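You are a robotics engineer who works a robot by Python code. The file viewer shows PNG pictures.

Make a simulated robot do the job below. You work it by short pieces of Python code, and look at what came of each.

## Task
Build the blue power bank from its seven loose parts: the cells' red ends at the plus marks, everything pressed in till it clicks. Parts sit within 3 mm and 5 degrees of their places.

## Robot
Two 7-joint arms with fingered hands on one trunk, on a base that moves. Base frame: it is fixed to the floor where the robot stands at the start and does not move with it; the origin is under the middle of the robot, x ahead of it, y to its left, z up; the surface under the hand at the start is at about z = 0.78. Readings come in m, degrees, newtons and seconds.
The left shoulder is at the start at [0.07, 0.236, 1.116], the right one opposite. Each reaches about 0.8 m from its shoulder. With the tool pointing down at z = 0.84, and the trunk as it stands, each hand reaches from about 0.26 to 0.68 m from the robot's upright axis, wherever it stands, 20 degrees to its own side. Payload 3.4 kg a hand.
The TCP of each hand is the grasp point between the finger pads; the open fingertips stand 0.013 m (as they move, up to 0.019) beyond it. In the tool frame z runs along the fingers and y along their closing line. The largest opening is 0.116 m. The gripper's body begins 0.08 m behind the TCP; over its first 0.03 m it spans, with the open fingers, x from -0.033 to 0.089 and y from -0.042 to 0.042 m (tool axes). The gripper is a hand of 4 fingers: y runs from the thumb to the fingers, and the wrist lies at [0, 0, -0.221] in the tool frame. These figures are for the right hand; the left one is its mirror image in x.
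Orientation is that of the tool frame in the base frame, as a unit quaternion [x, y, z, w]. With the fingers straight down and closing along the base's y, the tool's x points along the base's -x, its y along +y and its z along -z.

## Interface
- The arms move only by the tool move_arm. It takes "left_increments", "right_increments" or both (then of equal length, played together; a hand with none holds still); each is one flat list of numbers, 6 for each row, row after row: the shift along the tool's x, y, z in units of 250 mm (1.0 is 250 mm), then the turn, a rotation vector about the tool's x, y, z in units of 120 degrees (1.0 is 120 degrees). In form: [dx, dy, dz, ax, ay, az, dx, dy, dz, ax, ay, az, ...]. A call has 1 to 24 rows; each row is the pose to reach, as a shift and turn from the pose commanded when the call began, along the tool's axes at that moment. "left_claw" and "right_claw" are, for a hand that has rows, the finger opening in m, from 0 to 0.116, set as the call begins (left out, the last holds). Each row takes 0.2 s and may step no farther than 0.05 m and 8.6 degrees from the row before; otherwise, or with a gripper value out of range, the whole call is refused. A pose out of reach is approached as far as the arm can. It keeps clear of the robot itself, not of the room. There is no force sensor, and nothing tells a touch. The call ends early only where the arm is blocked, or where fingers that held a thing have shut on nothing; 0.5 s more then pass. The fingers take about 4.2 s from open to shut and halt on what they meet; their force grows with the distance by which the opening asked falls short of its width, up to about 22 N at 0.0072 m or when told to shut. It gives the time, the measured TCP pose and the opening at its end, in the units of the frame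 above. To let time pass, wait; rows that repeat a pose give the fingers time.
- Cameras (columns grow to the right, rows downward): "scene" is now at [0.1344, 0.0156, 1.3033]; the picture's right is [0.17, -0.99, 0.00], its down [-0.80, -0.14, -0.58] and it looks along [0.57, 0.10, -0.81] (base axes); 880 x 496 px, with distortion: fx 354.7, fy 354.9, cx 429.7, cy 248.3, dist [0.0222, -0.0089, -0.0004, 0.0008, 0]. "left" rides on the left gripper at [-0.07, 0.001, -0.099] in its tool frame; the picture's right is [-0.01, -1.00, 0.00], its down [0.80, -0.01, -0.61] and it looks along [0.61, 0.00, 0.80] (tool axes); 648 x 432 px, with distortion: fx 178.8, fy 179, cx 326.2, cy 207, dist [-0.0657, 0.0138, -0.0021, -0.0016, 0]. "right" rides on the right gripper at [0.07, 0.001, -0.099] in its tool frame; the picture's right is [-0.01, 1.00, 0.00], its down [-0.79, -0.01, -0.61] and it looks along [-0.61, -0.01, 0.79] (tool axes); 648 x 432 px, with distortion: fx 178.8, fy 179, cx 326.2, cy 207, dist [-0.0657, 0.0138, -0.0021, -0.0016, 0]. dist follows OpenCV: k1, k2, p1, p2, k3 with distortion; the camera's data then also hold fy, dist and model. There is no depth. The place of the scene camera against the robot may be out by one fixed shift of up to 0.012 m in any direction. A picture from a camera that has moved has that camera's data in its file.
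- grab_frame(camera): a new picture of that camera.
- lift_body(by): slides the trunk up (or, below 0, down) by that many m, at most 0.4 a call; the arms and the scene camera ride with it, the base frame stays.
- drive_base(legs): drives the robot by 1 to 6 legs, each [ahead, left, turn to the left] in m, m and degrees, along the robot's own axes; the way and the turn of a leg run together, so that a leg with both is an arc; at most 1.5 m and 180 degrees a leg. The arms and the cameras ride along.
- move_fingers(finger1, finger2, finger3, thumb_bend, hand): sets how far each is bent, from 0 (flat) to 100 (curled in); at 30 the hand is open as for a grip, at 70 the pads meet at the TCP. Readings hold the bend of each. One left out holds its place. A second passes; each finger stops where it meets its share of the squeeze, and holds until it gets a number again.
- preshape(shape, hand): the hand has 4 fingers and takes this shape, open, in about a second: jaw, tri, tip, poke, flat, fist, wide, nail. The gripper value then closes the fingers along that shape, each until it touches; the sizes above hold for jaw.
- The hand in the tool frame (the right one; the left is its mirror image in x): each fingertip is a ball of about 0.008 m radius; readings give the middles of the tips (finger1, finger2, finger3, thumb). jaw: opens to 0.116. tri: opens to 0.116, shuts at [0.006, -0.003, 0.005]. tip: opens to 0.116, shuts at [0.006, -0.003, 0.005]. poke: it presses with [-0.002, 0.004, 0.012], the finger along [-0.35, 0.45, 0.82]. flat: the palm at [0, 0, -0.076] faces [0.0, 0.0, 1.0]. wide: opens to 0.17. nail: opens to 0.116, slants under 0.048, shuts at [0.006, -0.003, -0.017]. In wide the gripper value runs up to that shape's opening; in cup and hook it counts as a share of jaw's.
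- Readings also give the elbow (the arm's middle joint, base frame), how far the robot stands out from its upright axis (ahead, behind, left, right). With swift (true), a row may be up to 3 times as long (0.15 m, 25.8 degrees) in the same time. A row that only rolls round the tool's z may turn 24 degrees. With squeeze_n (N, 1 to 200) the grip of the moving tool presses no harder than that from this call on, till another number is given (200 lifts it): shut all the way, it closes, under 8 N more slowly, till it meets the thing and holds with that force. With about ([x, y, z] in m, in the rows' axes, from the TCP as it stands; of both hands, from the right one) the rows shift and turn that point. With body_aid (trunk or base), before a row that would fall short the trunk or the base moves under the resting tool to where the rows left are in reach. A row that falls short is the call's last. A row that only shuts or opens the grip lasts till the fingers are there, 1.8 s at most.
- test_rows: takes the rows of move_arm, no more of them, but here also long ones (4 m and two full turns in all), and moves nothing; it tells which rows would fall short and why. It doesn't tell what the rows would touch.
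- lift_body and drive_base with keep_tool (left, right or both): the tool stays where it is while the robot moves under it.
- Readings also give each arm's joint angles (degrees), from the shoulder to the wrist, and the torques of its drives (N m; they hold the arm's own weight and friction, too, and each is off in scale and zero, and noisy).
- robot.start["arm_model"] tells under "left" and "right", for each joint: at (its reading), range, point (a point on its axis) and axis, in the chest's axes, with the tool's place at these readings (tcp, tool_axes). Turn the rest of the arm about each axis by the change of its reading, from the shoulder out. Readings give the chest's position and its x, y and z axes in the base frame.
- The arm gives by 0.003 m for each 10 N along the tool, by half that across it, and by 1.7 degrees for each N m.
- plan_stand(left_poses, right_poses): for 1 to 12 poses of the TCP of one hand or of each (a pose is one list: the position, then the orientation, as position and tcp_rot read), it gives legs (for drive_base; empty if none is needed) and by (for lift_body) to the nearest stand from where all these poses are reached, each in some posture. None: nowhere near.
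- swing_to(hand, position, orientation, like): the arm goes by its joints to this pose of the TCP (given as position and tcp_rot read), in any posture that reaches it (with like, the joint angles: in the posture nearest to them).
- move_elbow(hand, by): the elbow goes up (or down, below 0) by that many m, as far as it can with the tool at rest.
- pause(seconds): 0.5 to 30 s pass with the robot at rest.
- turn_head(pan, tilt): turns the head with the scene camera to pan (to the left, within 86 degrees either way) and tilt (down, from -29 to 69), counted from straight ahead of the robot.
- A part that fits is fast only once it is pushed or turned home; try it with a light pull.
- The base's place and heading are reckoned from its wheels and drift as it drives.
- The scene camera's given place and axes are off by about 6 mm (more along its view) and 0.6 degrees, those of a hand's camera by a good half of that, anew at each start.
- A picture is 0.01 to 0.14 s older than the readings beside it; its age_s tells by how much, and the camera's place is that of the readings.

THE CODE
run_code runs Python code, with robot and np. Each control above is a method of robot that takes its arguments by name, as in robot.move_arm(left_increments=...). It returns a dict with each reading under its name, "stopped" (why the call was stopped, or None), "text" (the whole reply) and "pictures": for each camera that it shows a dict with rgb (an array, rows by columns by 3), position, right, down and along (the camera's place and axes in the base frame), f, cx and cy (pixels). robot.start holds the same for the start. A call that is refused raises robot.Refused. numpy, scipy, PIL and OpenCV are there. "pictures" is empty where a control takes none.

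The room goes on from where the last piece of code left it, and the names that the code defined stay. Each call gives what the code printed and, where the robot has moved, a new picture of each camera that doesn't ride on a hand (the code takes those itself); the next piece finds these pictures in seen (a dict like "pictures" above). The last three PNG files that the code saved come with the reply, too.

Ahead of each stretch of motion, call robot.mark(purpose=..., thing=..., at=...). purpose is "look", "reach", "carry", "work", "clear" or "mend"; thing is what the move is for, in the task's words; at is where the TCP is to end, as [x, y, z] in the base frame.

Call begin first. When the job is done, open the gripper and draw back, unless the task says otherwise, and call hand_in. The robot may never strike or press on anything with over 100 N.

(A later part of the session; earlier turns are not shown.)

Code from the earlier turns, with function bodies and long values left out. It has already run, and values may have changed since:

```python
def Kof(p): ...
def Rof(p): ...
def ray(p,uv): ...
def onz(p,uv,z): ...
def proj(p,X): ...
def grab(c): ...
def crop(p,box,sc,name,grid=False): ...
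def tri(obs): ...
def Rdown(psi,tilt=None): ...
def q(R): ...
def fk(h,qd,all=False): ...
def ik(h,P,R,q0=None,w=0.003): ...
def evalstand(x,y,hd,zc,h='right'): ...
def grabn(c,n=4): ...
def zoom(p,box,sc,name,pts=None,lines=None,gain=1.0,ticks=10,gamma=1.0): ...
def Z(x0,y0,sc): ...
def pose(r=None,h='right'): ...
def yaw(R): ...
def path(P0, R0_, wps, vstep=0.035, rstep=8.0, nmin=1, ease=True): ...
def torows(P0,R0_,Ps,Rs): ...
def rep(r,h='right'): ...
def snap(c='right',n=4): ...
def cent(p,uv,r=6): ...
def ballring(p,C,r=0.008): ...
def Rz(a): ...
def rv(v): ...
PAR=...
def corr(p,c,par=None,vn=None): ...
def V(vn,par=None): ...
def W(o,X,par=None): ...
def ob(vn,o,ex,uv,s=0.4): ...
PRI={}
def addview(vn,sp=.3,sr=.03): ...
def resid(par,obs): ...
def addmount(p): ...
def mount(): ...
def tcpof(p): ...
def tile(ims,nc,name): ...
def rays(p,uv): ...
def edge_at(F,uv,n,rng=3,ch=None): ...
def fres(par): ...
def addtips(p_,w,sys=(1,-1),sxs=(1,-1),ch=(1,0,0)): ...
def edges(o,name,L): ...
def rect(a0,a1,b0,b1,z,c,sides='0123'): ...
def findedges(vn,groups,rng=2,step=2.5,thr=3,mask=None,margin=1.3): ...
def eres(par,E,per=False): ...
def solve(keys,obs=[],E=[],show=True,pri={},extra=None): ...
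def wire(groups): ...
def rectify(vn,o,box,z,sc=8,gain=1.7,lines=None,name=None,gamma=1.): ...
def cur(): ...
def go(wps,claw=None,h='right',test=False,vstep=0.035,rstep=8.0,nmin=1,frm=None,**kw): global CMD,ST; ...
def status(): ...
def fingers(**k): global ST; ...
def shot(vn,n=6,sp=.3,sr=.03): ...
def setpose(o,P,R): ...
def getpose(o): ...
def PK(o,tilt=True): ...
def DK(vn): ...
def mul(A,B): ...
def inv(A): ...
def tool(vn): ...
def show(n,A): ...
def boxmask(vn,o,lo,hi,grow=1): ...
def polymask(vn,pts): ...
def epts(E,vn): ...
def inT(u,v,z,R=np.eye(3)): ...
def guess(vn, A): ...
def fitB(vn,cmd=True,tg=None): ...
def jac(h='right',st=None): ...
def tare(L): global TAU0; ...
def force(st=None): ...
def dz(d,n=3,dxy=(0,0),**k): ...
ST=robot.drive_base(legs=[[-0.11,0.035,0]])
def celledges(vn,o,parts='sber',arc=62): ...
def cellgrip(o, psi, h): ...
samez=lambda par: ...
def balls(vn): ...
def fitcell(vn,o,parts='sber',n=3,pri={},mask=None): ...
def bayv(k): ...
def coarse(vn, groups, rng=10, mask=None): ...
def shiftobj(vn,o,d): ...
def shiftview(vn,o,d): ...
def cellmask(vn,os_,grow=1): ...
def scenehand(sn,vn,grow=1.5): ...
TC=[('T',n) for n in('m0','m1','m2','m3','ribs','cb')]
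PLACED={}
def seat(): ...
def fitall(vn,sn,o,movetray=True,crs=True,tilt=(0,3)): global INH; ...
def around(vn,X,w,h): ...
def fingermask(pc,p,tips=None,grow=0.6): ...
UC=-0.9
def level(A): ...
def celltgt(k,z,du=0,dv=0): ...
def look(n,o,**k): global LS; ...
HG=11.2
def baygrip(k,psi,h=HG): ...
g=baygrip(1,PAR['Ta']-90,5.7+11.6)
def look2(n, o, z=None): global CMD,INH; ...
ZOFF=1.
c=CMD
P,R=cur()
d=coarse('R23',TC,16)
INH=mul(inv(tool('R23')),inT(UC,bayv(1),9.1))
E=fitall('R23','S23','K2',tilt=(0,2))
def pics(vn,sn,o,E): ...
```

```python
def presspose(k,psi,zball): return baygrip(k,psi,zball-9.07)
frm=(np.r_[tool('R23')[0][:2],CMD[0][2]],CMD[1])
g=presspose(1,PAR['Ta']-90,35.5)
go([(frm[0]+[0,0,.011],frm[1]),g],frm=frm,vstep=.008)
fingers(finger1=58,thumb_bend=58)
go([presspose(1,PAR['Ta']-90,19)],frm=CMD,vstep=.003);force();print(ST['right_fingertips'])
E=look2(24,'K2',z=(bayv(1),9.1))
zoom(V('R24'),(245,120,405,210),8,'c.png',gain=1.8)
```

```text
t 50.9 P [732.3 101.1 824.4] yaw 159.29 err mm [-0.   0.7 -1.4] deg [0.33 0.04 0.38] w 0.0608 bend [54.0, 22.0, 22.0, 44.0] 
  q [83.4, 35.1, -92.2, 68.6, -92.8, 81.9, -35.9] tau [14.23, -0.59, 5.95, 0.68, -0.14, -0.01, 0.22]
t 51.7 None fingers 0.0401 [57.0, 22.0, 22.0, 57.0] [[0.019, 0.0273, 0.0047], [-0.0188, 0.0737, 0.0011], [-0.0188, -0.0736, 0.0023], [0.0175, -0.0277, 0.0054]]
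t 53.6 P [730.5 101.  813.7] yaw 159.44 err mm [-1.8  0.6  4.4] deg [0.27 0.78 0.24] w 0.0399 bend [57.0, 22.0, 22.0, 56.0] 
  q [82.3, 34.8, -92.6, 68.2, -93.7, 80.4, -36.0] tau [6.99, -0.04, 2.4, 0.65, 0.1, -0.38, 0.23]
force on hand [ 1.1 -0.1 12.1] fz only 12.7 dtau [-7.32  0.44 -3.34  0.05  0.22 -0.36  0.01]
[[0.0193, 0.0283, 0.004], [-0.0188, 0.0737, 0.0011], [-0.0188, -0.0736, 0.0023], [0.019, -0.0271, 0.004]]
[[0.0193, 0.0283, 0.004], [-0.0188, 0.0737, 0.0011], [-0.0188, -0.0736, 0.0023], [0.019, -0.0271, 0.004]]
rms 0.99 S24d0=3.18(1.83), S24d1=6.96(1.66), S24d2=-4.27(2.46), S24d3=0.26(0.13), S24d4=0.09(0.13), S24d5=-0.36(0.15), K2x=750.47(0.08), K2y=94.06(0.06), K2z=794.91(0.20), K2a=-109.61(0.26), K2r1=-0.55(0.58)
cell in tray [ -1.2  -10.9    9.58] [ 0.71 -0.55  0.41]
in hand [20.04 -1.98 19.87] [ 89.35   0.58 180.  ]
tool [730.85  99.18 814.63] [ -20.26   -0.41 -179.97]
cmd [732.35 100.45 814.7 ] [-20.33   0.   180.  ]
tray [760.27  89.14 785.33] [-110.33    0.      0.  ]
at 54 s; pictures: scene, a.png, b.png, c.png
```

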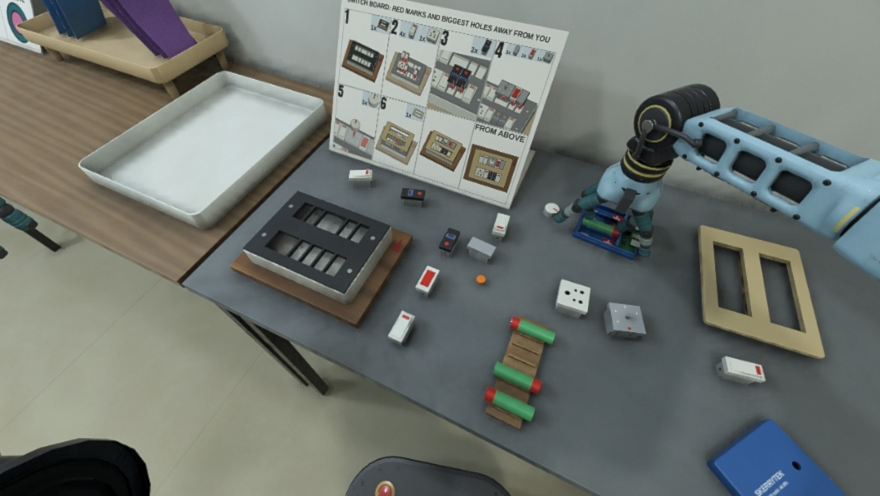

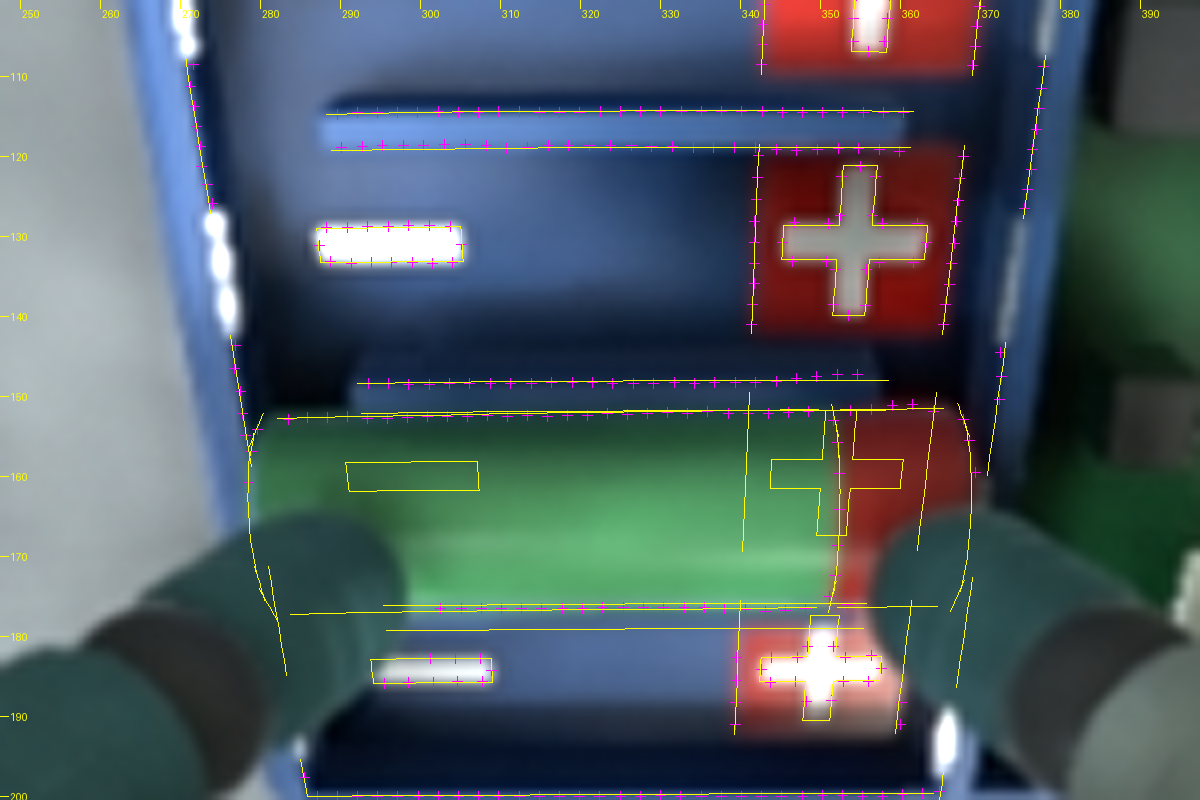

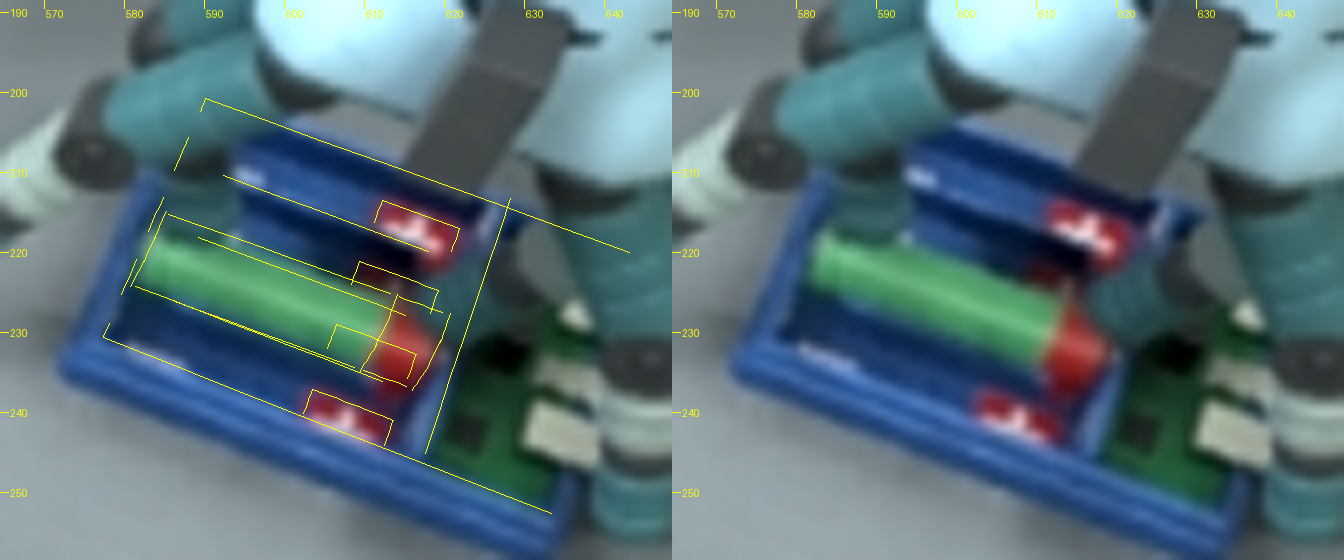

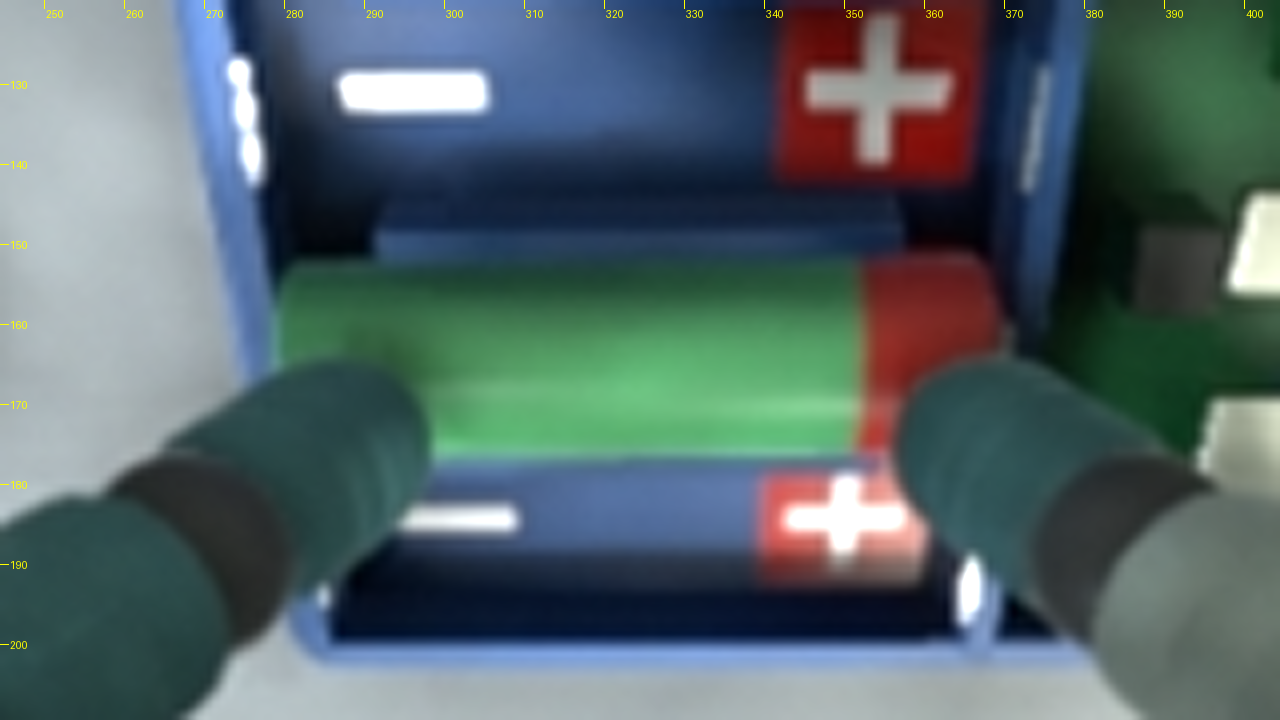

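```python
dz(-4.5,3);force();print(ST['right_fingertips'])
go([presspose(1,PAR['Ta']-90,28)],frm=CMD,vstep=.006)
fingers(finger1=46,thumb_bend=46)
g=baygrip(1,PAR['Ta']-90,11.4)
go([(g[0]+[.0008,.0008,0],g[1])],frm=CMD,vstep=.004);force()
E=look2(25,'K2',z=(bayv(1),9.1))
```

```text
t 54.8 P [730.4 100.8 814.6] yaw 159.09 err mm [-2.   0.3  9.7] deg [0.73 1.38 0.59] w 0.0399 bend [56.0, 22.0, 22.0, 59.0] 
  q [82.2, 35.1, -92.5, 68.5, -94.0, 79.8, -35.5] tau [0.72, -1.27, -1.18, 1.49, 0.63, 0.2, -0.03]
force on hand [ 3.6 -2.1 23.3] fz only 24.7 dtau [-13.59  -0.79  -6.92   0.89   0.75   0.22  -0.25]
[[0.0193, 0.0283, 0.007], [-0.0188, 0.0737, 0.0011], [-0.0188, -0.0736, 0.0023], [0.0176, -0.0258, 0.0059]]
t 56.2 P [730.1 100.6 815.7] yaw 159.41 err mm [-2.3  0.2 -2.7] deg [0.04 0.15 0.26] w 0.0405 bend [56.0, 22.0, 22.0, 55.0] 
  q [82.6, 34.9, -92.5, 68.3, -93.3, 81.4, -36.0] tau [14.51, -0.08, 6.02, 0.49, -0.02, 0.08, 0.16]
t 57.1 None fingers 0.0702 [46.0, 22.0, 22.0, 45.0] [[0.0184, 0.0416, 0.0038], [-0.0188, 0.0737, 0.0011], [-0.0188, -0.0736, 0.0023], [0.019, -0.0423, 0.0056]]
t 58.0 P [731.2 101.3 808.3] yaw 159.42 err mm [-1.9  0.  -2.5] deg [-0.05  0.02  0.25] w 0.0701 bend [46.0, 22.0, 22.0, 45.0] 
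  q [81.9, 34.2, -92.6, 67.3, -93.5, 80.7, -36.2] tau [13.77, 0.34, 5.69, 0.88, -0.16, -0.03, 0.23]
force on hand [ 4.   1.1 -2.1] fz only 0.6 dtau [-0.54  0.82 -0.05  0.28 -0.04 -0.01  0.01]
[[0.019, 0.0432, 0.0048], [-0.0188, 0.0737, 0.0011], [-0.0188, -0.0736, 0.0023], [0.019, -0.0423, 0.0056]]
rms 1.68 S25d0=4.41(1.89), S25d1=8.71(1.76), S25d2=-4.87(2.33), S25d3=0.35(0.14), S25d4=0.18(0.13), S25d5=-0.21(0.17), K2x=750.08(0.16), K2y=93.53(0.22), K2z=794.59(0.27), K2a=-109.71(0.36), K2r1=-0.23(0.71)
cell in tray [ -0.57 -11.08   9.26] [ 0.61 -0.23 -0.01]
in hand [19.74  2.96 15.03] [  88.71    0.04 -180.  ]
tool [732.72 103.41 809.62] [-21.     0.01 179.81]
cmd [733.15 101.25 809.33] [-20.33   0.   180.  ]
tray [760.27  89.14 785.33] [-110.33    0.      0.  ]
at 58 s; pictures: scene, a.png, b.png
```

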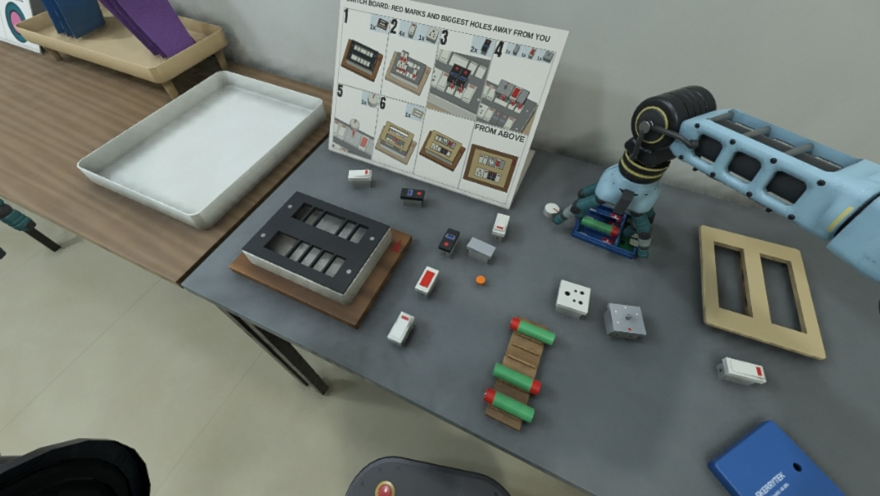

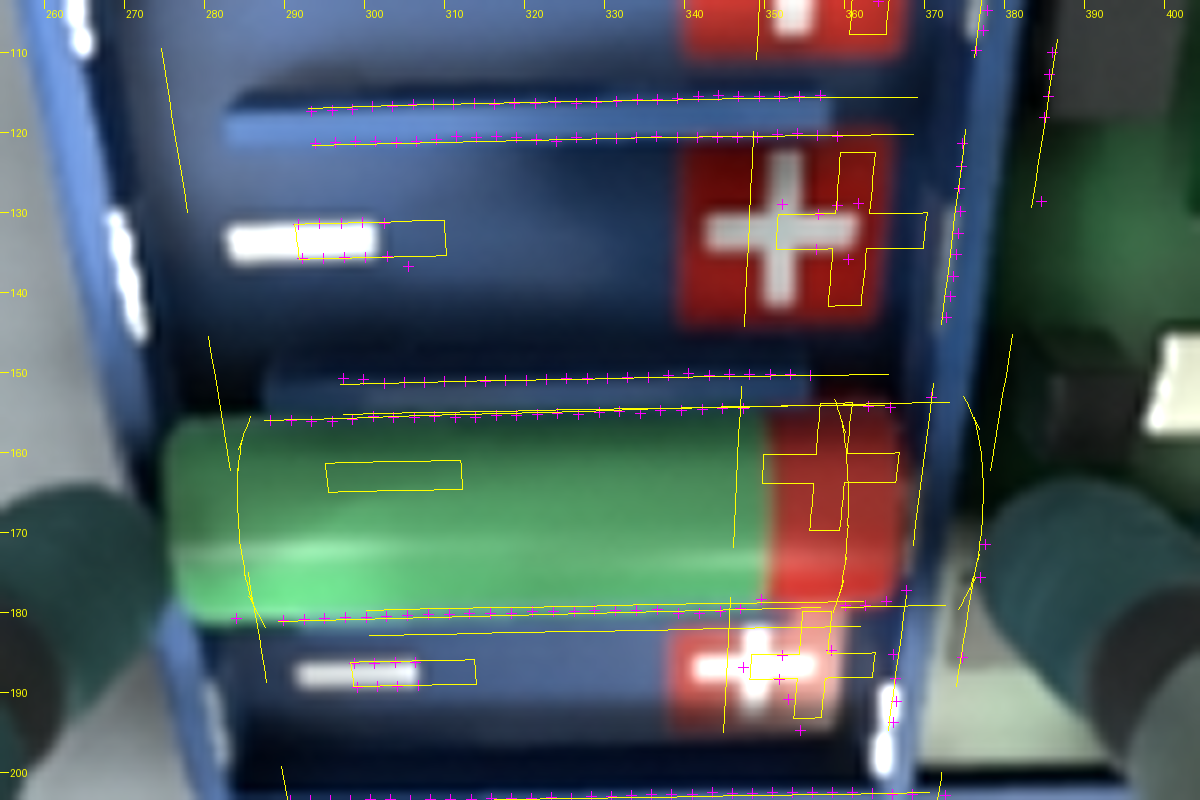

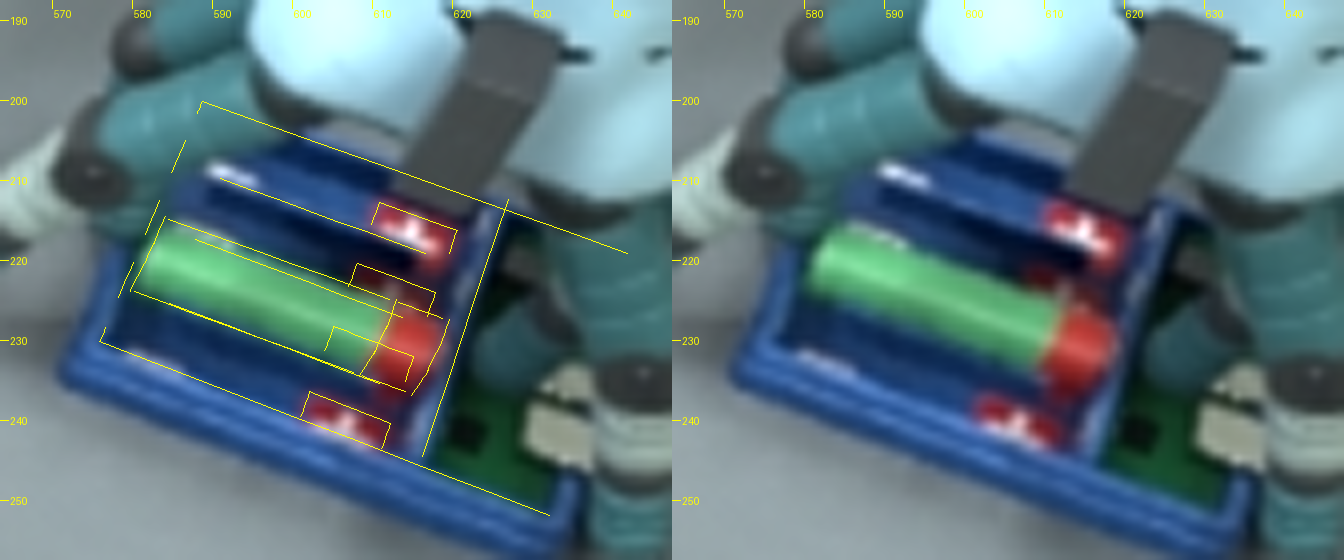

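```python
PRI.update(guess('R25',(np.r_[CMD[0][:2],.8093],CMD[1])));shiftobj('R25','T',coarse('R25',TC,12))
INH=mul(inv(tool('R25')),inT(UC,bayv(1),9.1))
for a in DK('S25'): PAR[a]=PAR[a.replace('25','19')]
E=fitall('R25','S25','K2',tilt=(0,2))
yc=INH[0][1]*1000;print(yc)
assert abs(yc+4)<2 and 14<INH[0][2]*1000<17.5
fingers(finger1=51.3-yc/1.48,thumb_bend=51.3+yc/1.48)
shot('R26');shot('S26')
dz(3.5,3);force();print(ST['right_fingertips'])
shot('R27');shot('S27')
tile([zoom(V(v),(250,60,430,215),4,None,gain=1.7) for v in('R26','R27')],2,'a.png')
tile([zoom(V(v),(560,190,645,265),8,None,gain=1.7) for v in('S26','S27')],2,'b.png')
```

```text
rms 1.21 S25d0=1.17(2.11), S25d1=3.23(1.69), S25d2=-7.02(3.33), S25d3=0.08(0.13), S25d4=0.00(0.13), S25d5=-0.19(0.17), K2x=752.66(0.09), K2y=97.98(0.05), K2z=793.86(0.17), K2a=-109.49(0.25), K2r1=0.53(0.49)
cell in tray [ -1.12 -11.31   9.02] [ 0.03  0.53 -0.  ]
in hand [19.44 -3.67 15.44] [ 89.17  -0.51 180.  ]
tool [733.15 101.29 809.3 ] [ -20.33    0.   -179.98]
cmd [733.15 101.25 810.8 ] [-20.33   0.   180.  ]
tray [762.95  93.15 784.84] [-109.52    0.      0.  ]
-3.6749460275594115
t 59.2 None fingers 0.0554 [54.0, 22.0, 22.0, 48.0] [[0.0187, 0.0327, 0.0037], [-0.0188, 0.0737, 0.0011], [-0.0188, -0.0736, 0.0023], [0.018, -0.0383, 0.0048]]
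t 60.4 P [730.3 101.2 813.1] yaw 159.45 err mm [-2.9 -0.  -1.2] deg [-0.2   0.11  0.22] w 0.07 bend [47.0, 22.0, 22.0, 44.0] 
  q [82.3, 34.3, -92.6, 67.6, -93.5, 81.1, -36.1] tau [13.32, -0.35, 5.25, 0.31, -0.07, 0.16, 0.2]
force on hand [-1.5  0.1  2.7] fz only 1.8 dtau [-0.99  0.13 -0.49 -0.29  0.05  0.18 -0.02]
[[0.0192, 0.041, 0.0052], [-0.0188, 0.0737, 0.0011], [-0.0188, -0.0736, 0.0023], [0.0184, -0.0437, 0.0052]]
at 60 s; pictures: scene, a.png, b.png
```

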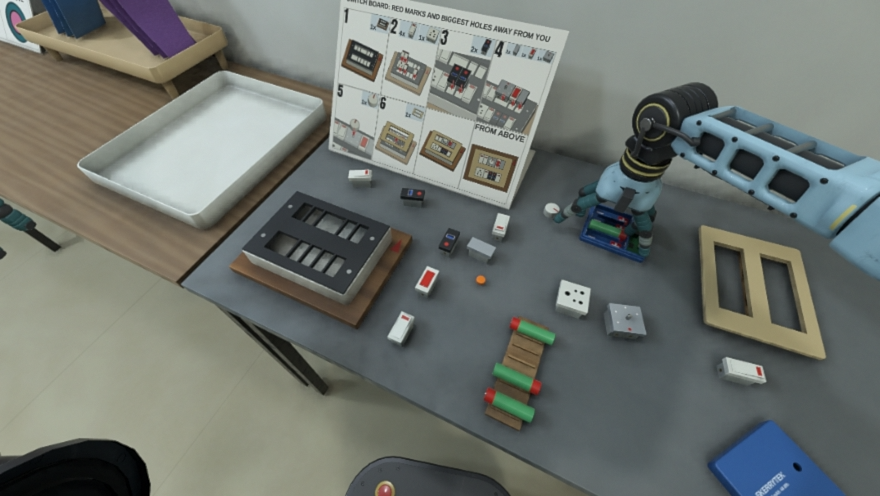

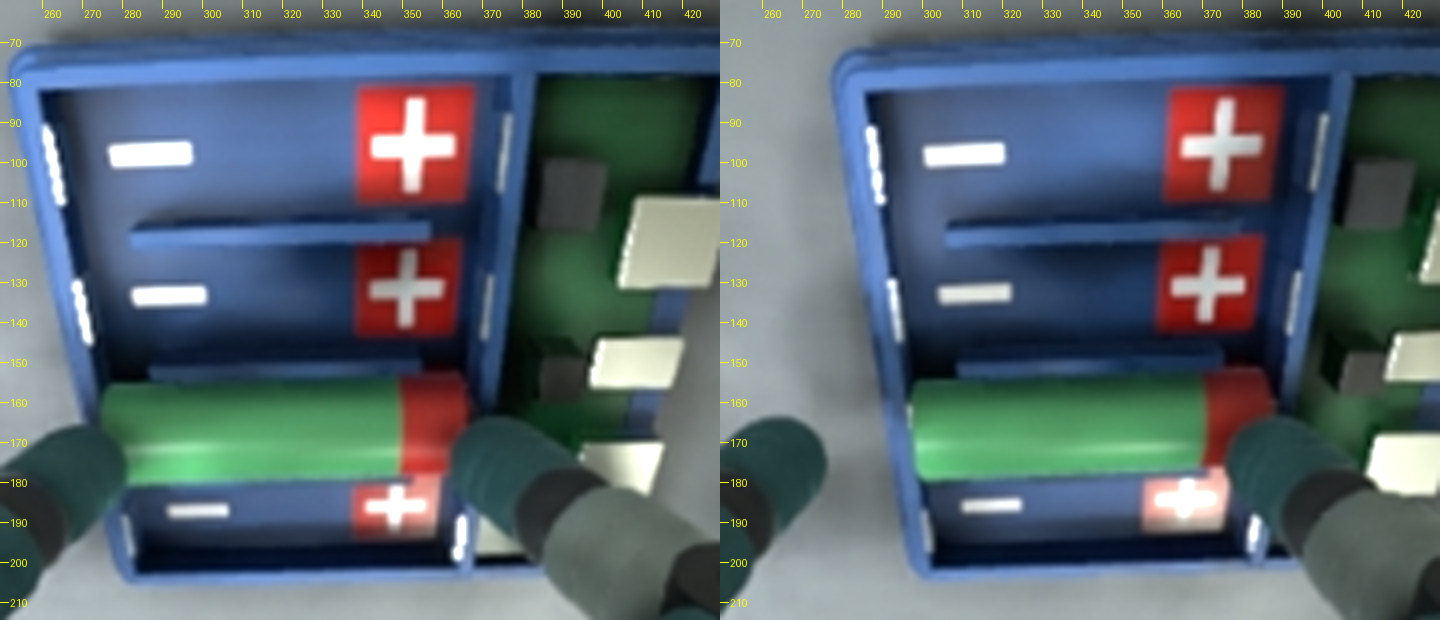

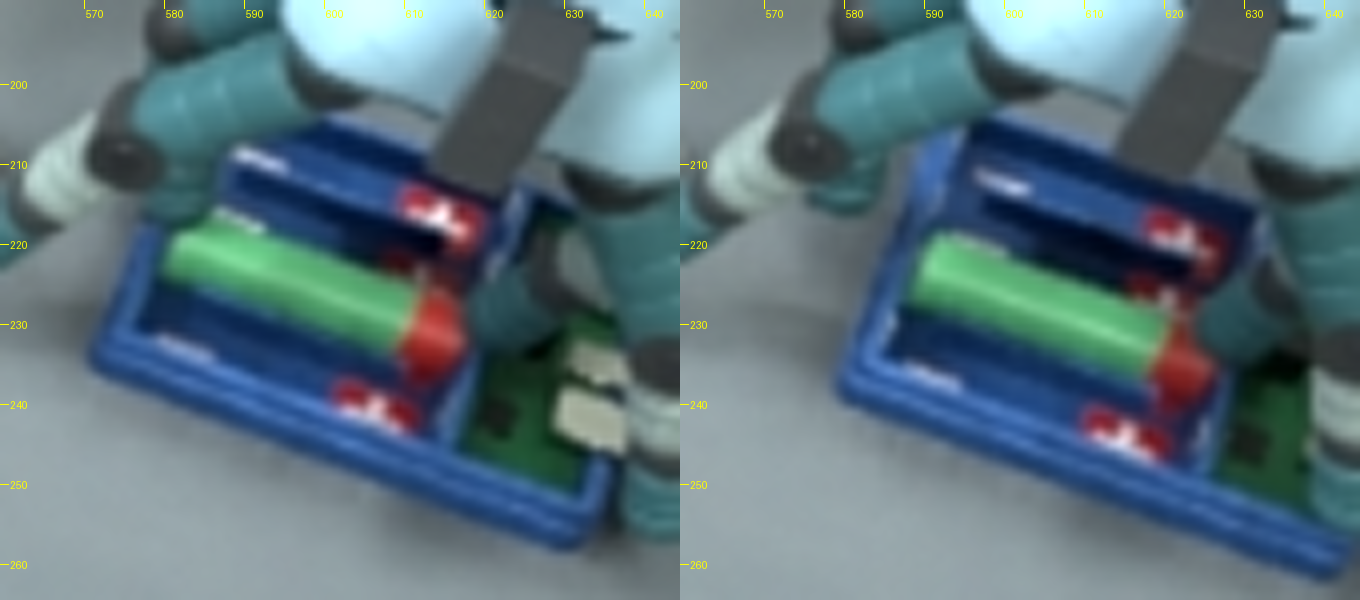

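```python
print(ST['text'][-900:])
T_old=getpose('T');shot('R27');PRI.update(guess('R27',(np.r_[CMD[0][:2],.814],CMD[1])))
shiftobj('R27','T',np.array([22,0]));shiftobj('R27','T',coarse('R27',TC,5));INH=mul(inv(tool('R27')),inT(UC,bayv(1),9.1))
for a in DK('S27'): PAR[a]=PAR[a.replace('27','19')]
E=fitall('R27','S27','K2',tilt=(0,2))
PLACED['K2']=1;UC=-1.1
for o in ('K1','K3','K4'): PAR[o+'z']=798.7
g=cellgrip('K3',PAR['K3a']+270,24)
robot.mark(purpose='reach',thing='cell',at=[float(x) for x in cellgrip('K3',PAR['K3a']+270,8)[0]])
P,R=CMD
go([(P+[-.004,0,.028],R),(P*.55+g[0]*.45+[0,0,.04],g[1]),(g[0]+[.01,-.005,.018],g[1]),g],frm=CMD)
fingers(finger1=43,thumb_bend=43)
def lookrack(n,os_,o):
    vn='R%d'%n;shot(vn);PRI.update(guess(vn,CMD));print(ST['right_fingertips'])
    d=coarse(vn,sum([celledges(vn,k) for k in os_],[]),9);P0=W(o,[0,0,0]);shiftobj(vn,o,d);D=(W(o,[0,0,0])-P0)*1000
    for k in os_:
        if k!=o: PAR[k+'x']+=D[0];PAR[k+'y']+=D[1]
    for it in range(4):
        E=findedges(vn,sum([celledges(vn,k) for k in os_],[]),2.5)
        solve([k+c for k in os_ for c in 'xyza'],[],E,show=it==3,extra=lambda p:[(p[k+'z']-p[o+'z'])/.1 for k in os_])
    show('cell in tool',mul(inv(tool(vn)),getpose(o)))
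    zoom(V(vn),(230,90,425,230),6,'a.png',gain=1.5,lines=wire(sum([celledges(vn,k) for k in os_],[]))+balls(vn))
lookrack(28,['K3','K4'],'K3')
```

```text
_joint torques: [1.97, 9.05, 3.91, -2.85, 0.1, 0.07, -0.01]
left_elbow: [0.133, 0.8073, 1.2111]
right_position: [0.7319, 0.1043, 0.8121]
right_tcp_rot: [0.984, -0.177, 0.001, 0.0]
right_width: 0.07
right_shape: fingers
right_bend: [47.0, 22.0, 22.0, 44.0]
right_fingertips: [[0.0192, 0.041, 0.0052], [-0.0188, 0.0737, 0.0011], [-0.0188, -0.0736, 0.0023], [0.0184, -0.0437, 0.0052]]
right_joint angles: [82.3, 34.3, -92.6, 67.6, -93.5, 81.1, -36.1]
right_joint torques: [13.32, -0.35, 5.25, 0.31, -0.07, 0.16, 0.2]
right_elbow: [0.4663, -0.0342, 1.0841]
right joints allow a turn about the tool's z of: [210.0, -130.0]
trunk travel left (down, up): [-0.622, 0.318]
robot x, y, heading: [0.1585, 0.3317, -0.2]
stands out: [0.67, 0.263, 0.604, 0.43]
chest position: [0.1585, 0.3326, 1.1169]
chest axes: [[1.0, -0.0042, -0.0018], [0.0042, 1.0, -0.0011], [0.0018, 0.0011, 1.0]]
head pan, tilt: [9.8, 54.2]
rms 1.19 S27d0=4.37(1.69), S27d1=2.10(1.63), S27d2=-2.38(2.20), S27d3=0.08(0.13), S27d4=-0.01(0.12), S27d5=-0.12(0.14), K2x=747.15(0.08), K2y=83.95(0.05), K2z=794.58(0.16), K2a=-108.16(0.26), K2r1=0.17(0.55)
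cell in tray [ -1.12 -11.23   9.02] [ 0.47  0.17 -0.02]
in hand [19.18 11.26 19.45] [  87.84   -0.22 -180.  ]
tool [733.08 101.18 814.02] [-20.33   0.02 179.95]
cmd [733.15 101.25 814.3 ] [-20.33   0.   180.  ]
tray [757.44  79.3  785.56] [-108.63    0.      0.  ]
t 63.5 P [427.1 248.8 824.5] yaw 164.23 err mm [-1.5  1.7 -3.2] deg [0.06 0.28 0.29] w 0.0656 bend [48.0, 22.0, 22.0, 46.0] 
  q [81.9, 37.8, -99.3, 137.7, -105.2, 85.3, 26.5] tau [8.62, -0.06, 5.36, 1.9, -0.05, -0.05, 0.19]
t 64.3 None fingers 0.0793 [43.0, 22.0, 22.0, 42.0] [[0.0189, 0.0468, 0.0053], [-0.0188, 0.0737, 0.0011], [-0.0188, -0.0736, 0.0023], [0.0178, -0.0464, 0.0043]]
[[0.0189, 0.0468, 0.0053], [-0.0188, 0.0737, 0.0011], [-0.0188, -0.0736, 0.0023], [0.0178, -0.0464, 0.0043]]
rms 0.58 K3x=449.42(0.08), K3y=240.85(0.04), K3z=800.86(0.16), K3a=-105.31(0.15), K4x=413.39(0.12), K4y=250.12(0.06), K4z=800.86(0.16), K4a=75.08(0.22)
cell in tool [21.76  0.4  26.84] [ 89.82  -0.   180.  ]
at 64 s; pictures: scene, a.png
```

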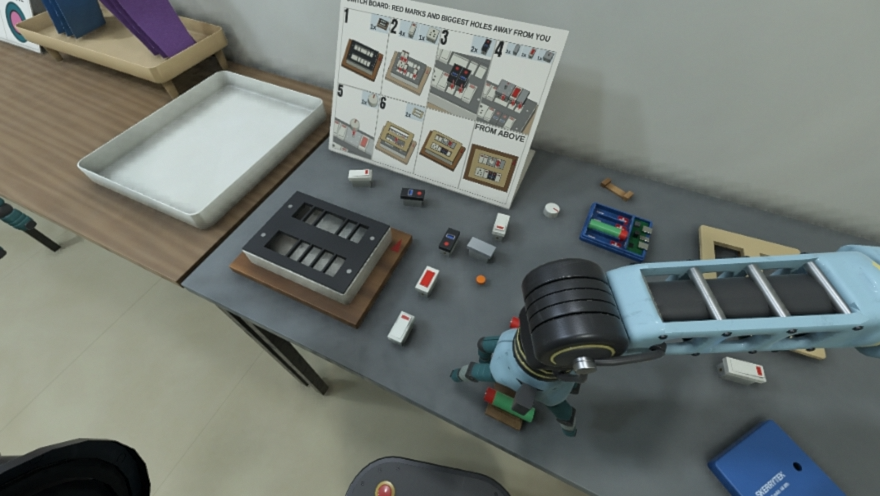

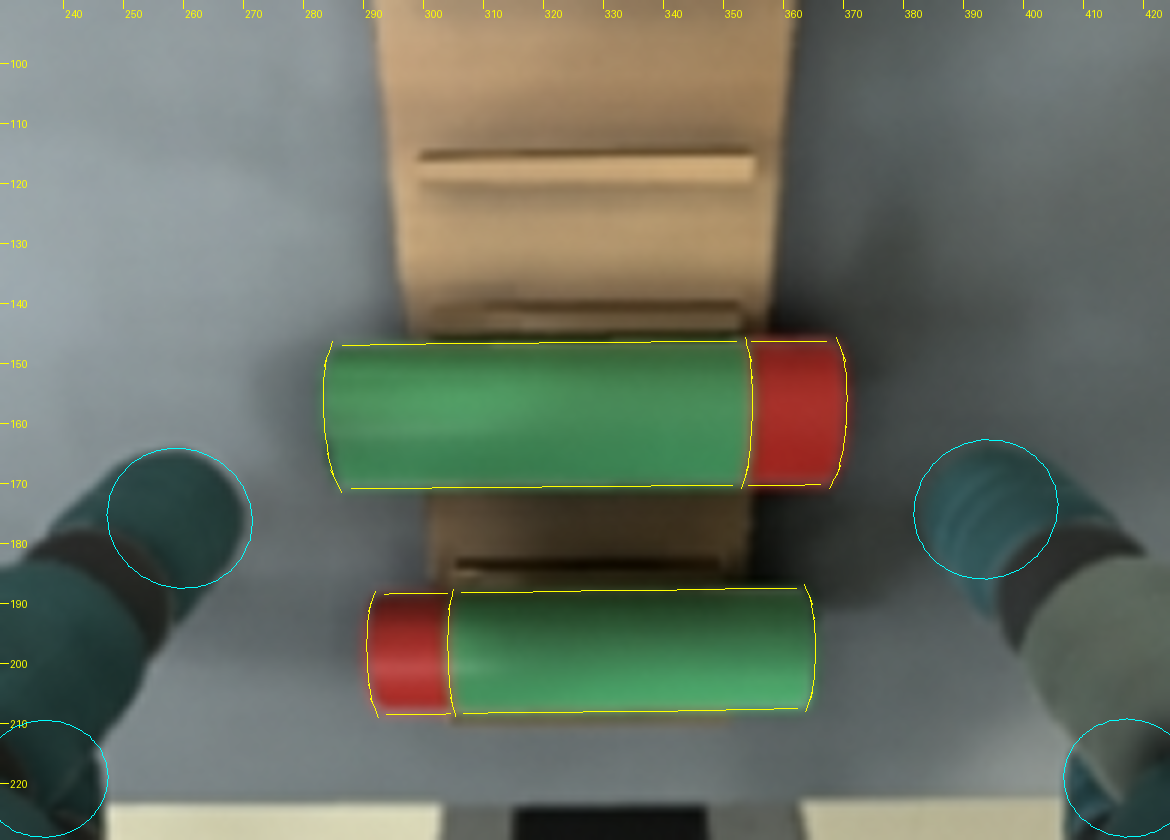

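```python
def pick(o,vn,psi,n,h=7.3,b=(52,51.5)):
    global INH
    go([cellgrip(o,psi,h+7),cellgrip(o,psi,h)],frm=tool(vn),vstep=.007)
    fingers(finger1=b[0],thumb_bend=b[1])
    INH=mul(inv(CMD),getpose(o))
def liftlook(o,n):
    global INH
    dz(12,2)
    vn='R%d'%n;shot(vn);PRI.update(guess(vn,CMD));t=np.array(ST['right_fingertips']);print(t[[0,3]])
    INH[0][1]=(t[0,1]+t[3,1])/2
    setpose(o,*mul(tool(vn),INH));E=fitcell(vn,o,pri={o+'r1':(0,1)});INH=mul(inv(tool(vn)),getpose(o));show('in hand',INH)
    zoom(V(vn),(240,130,415,220),7,'a.png',gain=1.7,lines=wire(celledges(vn,o))+balls(vn),pts=epts(E,vn))
pick('K3','R28',PAR['K3a']+270,29)
robot.mark(purpose='carry',thing='cell',at=[float(x) for x in celltgt(2,15)[0]])
liftlook('K3',29)
```

```text
t 65.4 P [430.5 247.5 811.6] yaw 164.15 err mm [-0.5  1.6 -1.5] deg [0.02 0.25 0.54] w 0.0793 bend [43.0, 22.0, 22.0, 42.0] 
  q [80.6, 37.8, -100.8, 136.4, -107.5, 84.1, 25.7] tau [8.62, -0.03, 5.03, 1.85, -0.16, -0.03, 0.19]
t 66.6 None fingers 0.0607 [48.0, 22.0, 22.0, 50.0] [[0.0191, 0.0395, 0.0047], [-0.0188, 0.0737, 0.0011], [-0.0188, -0.0736, 0.0023], [0.019, -0.0347, 0.0041]]
t 67.8 P [429.2 247.5 823.2] yaw 164.21 err mm [-1.9  1.6 -1.9] deg [0.05 0.18 0.48] w 0.0605 bend [47.0, 22.0, 22.0, 51.0] 
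  q [81.6, 38.0, -99.3, 137.1, -105.4, 85.1, 25.8] tau [9.5, -0.09, 5.68, 2.11, -0.02, 0.08, 0.15]
[[ 0.0186  0.0401  0.0048]
 [ 0.0201 -0.0346  0.0035]]
rms 0.54 K3x=449.25(0.11), K3y=237.75(0.06), K3z=811.57(0.22), K3a=-106.13(0.38), K3r1=1.55(0.78)
in hand [19.65  3.04 13.6 ] [ 90.82  -1.55 180.  ]
at 68 s; pictures: scene, a.png
```

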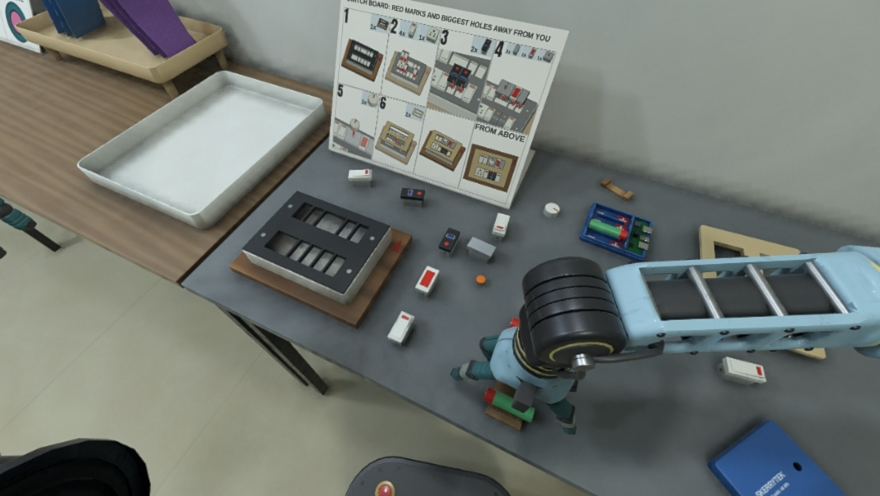

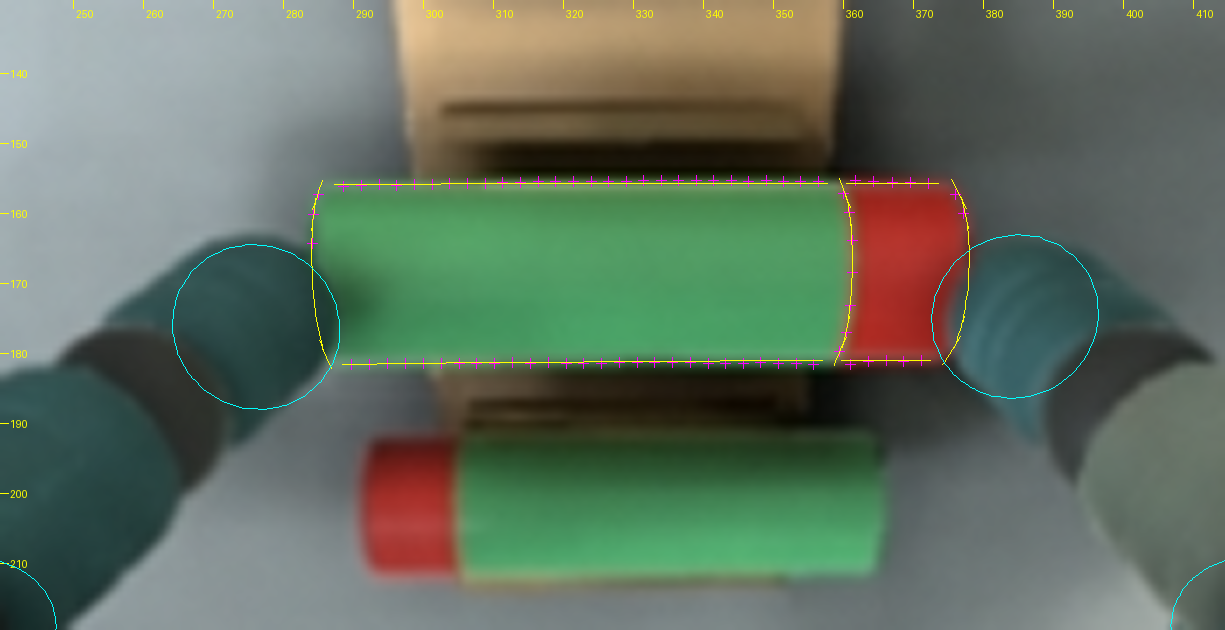

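```python
def carry(k,z=26.5,mid=None,rstep=8):
    tgt=celltgt(k,z);P,R=CMD
    wps=[(P*.9+tgt[0]*.1+[0,0,.028],R),(P*.5+tgt[0]*.5+[0,0,.038],R),(P*.1+tgt[0]*.9+[0,0,.02],tgt[1]),tgt]
    if mid is not None:
        y0=yaw(R);wps[0]=(wps[0][0],Rdown(y0+mid*.12));wps[1]=(wps[1][0],Rdown(y0+mid*.55));wps[2]=(wps[2][0],Rdown(y0+mid*.95))
    go(wps,frm=CMD,rstep=rstep)
carry(2)
LS='S27'
E=look(30,'K3')
```

```text
t 70.7 P [748.7  87.1 822.5] yaw 161.98 err mm [-1.9  1.  -3.1] deg [ 0.01 -0.21  0.21] w 0.0605 bend [47.0, 22.0, 22.0, 51.0] 
  q [84.2, 31.3, -93.1, 59.7, -92.1, 83.3, -43.5] tau [14.67, 0.2, 5.49, 0.57, -0.13, -0.01, 0.21]
[[0.0186, 0.0401, 0.0048], [-0.0188, 0.0737, 0.0011], [-0.0188, -0.0736, 0.0023], [0.0201, -0.0346, 0.0035]]
rms 0.75 S30d0=4.24(1.81), S30d1=2.09(1.63), S30d2=-2.37(2.30), S30d3=0.14(0.13), S30d4=0.01(0.13), S30d5=-0.15(0.13), K3x=767.69(0.09), K3y=76.92(0.05), K3z=811.92(0.18), K3a=-108.91(0.22), K3r1=0.59(0.43)
cell in tray [-0.69 10.59 24.65] [-0.19  0.59 -0.23]
in hand [19.49  3.1  13.96] [ 91.1   -2.15 179.99]
tool [750.26  86.17 825.88] [-17.81   0.25 178.44]
cmd [750.66  86.04 825.58] [-17.81   0.02 178.45]
tray [757.44  79.66 787.27] [-108.72    0.      0.  ]
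at 71 s; pictures: scene, a.png, b.png
```

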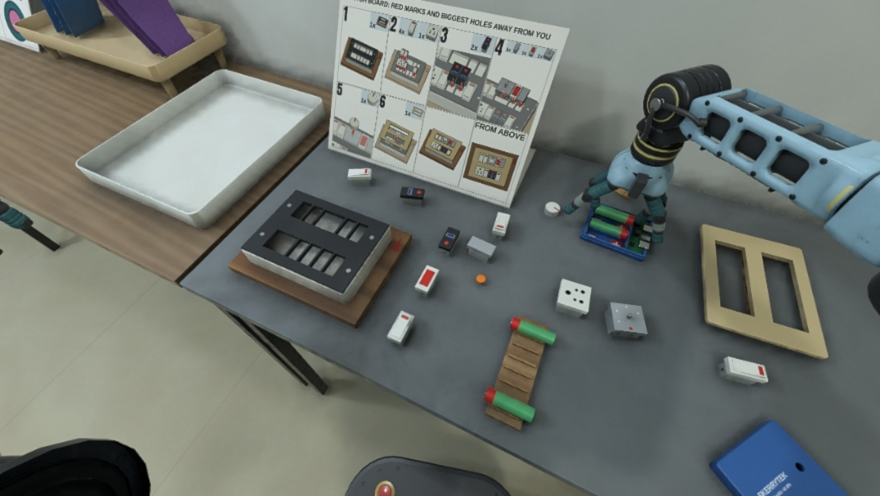

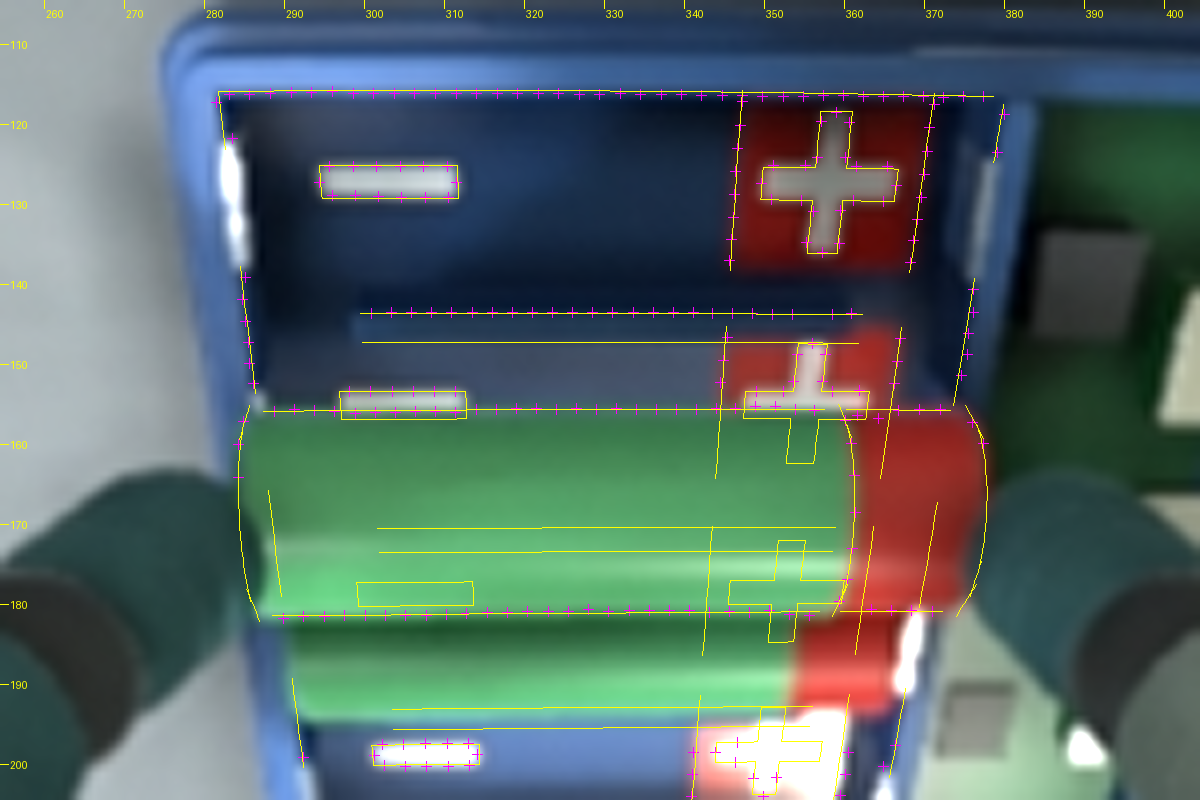

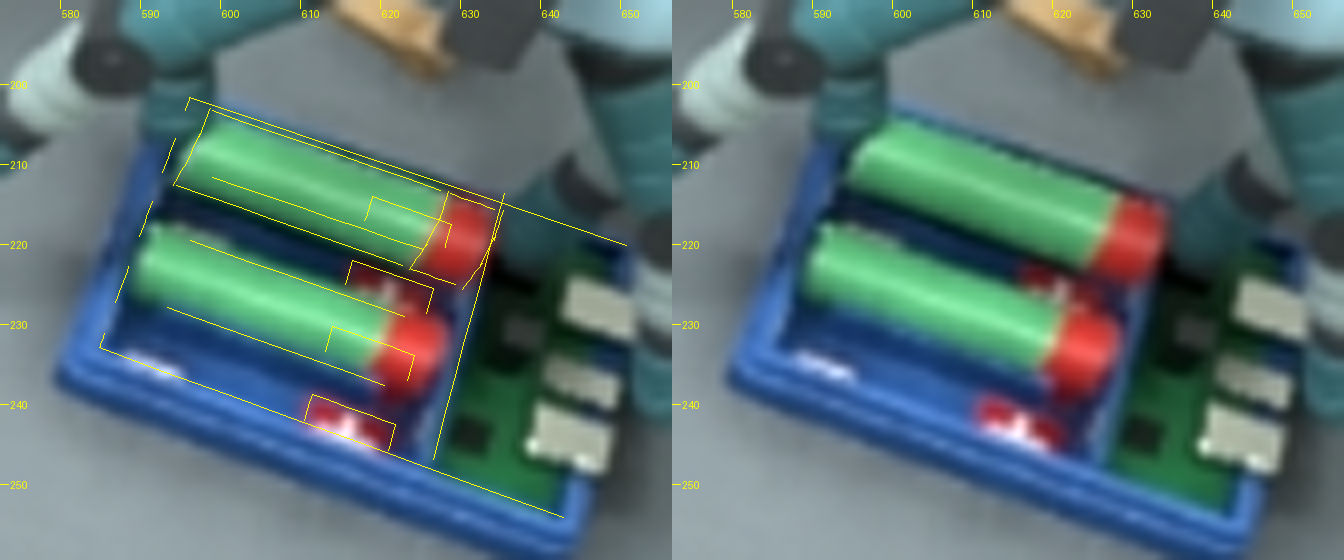

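```python
def lay(k,vn):
    tare([vn])
    go([celltgt(k,22.5,du=.05),celltgt(k,14.2,du=.05)],frm=tool(vn),vstep=.0025);force()
    b=ST['right_bend'];fingers(finger1=b[0]-3.5,thumb_bend=b[3]-3)
def overtop(k,psi):
    robot.mark(purpose='work',thing='cell',at=[float(x) for x in presspose(k,psi,25)[0]])
    g=presspose(k,psi,34.5);P,R=CMD
    go([(P+[0,0,.005],R),g],frm=CMD,vstep=.007)
    fingers(finger1=58,thumb_bend=58)
lay(2,'R30');overtop(2,PAR['Ta']-90)
INH=mul(inv(CMD),inT(UC,bayv(2),14.5))
E=look(31,'K3',tilt=(0,3))
```

```text
t 72.1 P [749.5  87.1 813.7] yaw 161.95 err mm [-1.3  0.7 -1.7] deg [0.14 0.35 0.43] w 0.0605 bend [47.0, 22.0, 22.0, 51.0] 
  q [83.4, 30.6, -93.6, 58.9, -92.9, 82.3, -43.5] tau [13.77, 0.37, 4.98, 0.53, -0.22, 0.04, 0.24]
force on hand [0.4 0.3 1.5] fz only 1.8 dtau [-0.9   0.17 -0.51 -0.04 -0.09  0.05  0.03]
t 73.2 None fingers 0.0727 [43.0, 22.0, 22.0, 48.0] [[0.0188, 0.0481, 0.0046], [-0.0188, 0.0737, 0.0011], [-0.0188, -0.0736, 0.0023], [0.019, -0.04, 0.0045]]
t 74.2 P [749.4  82.3 824.2] yaw 161.00 err mm [-0.9 -0.9 -2.6] deg [0.02 0.21 0.28] w 0.0724 bend [43.0, 22.0, 22.0, 48.0] 
  q [84.0, 32.9, -92.4, 61.0, -91.8, 82.4, -42.9] tau [14.32, 0.0, 5.9, 0.84, 0.0, -0.06, 0.18]
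t 75.1 None fingers 0.0396 [57.0, 22.0, 22.0, 57.0] [[0.0184, 0.027, 0.0052], [-0.0188, 0.0737, 0.0011], [-0.0188, -0.0736, 0.0023], [0.0192, -0.027, 0.0049]]
[[0.0184, 0.027, 0.0052], [-0.0188, 0.0737, 0.0011], [-0.0188, -0.0736, 0.0023], [0.0192, -0.027, 0.0049]]
rms 0.94 S31d0=3.67(1.71), S31d1=5.20(1.75), S31d2=-2.20(2.17), S31d3=0.14(0.12), S31d4=0.05(0.13), S31d5=-0.45(0.20), K3x=768.71(0.09), K3y=76.68(0.06), K3z=802.56(0.20), K3a=-108.34(0.27), K3r1=-0.87(0.58)
cell in tray [-1.23 12.04 16.92] [ 0.27 -0.87  0.14]
in hand [19.21  0.25 24.08] [  89.62    0.84 -180.  ]
tool [750.55  83.11 826.59] [-18.72  -0.14 179.98]
cmd [750.33  83.23 826.77] [-18.72   0.   180.  ]
tray [756.91  79.36 785.64] [-108.61    0.      0.  ]
at 75 s; pictures: scene, a.png, b.png
```

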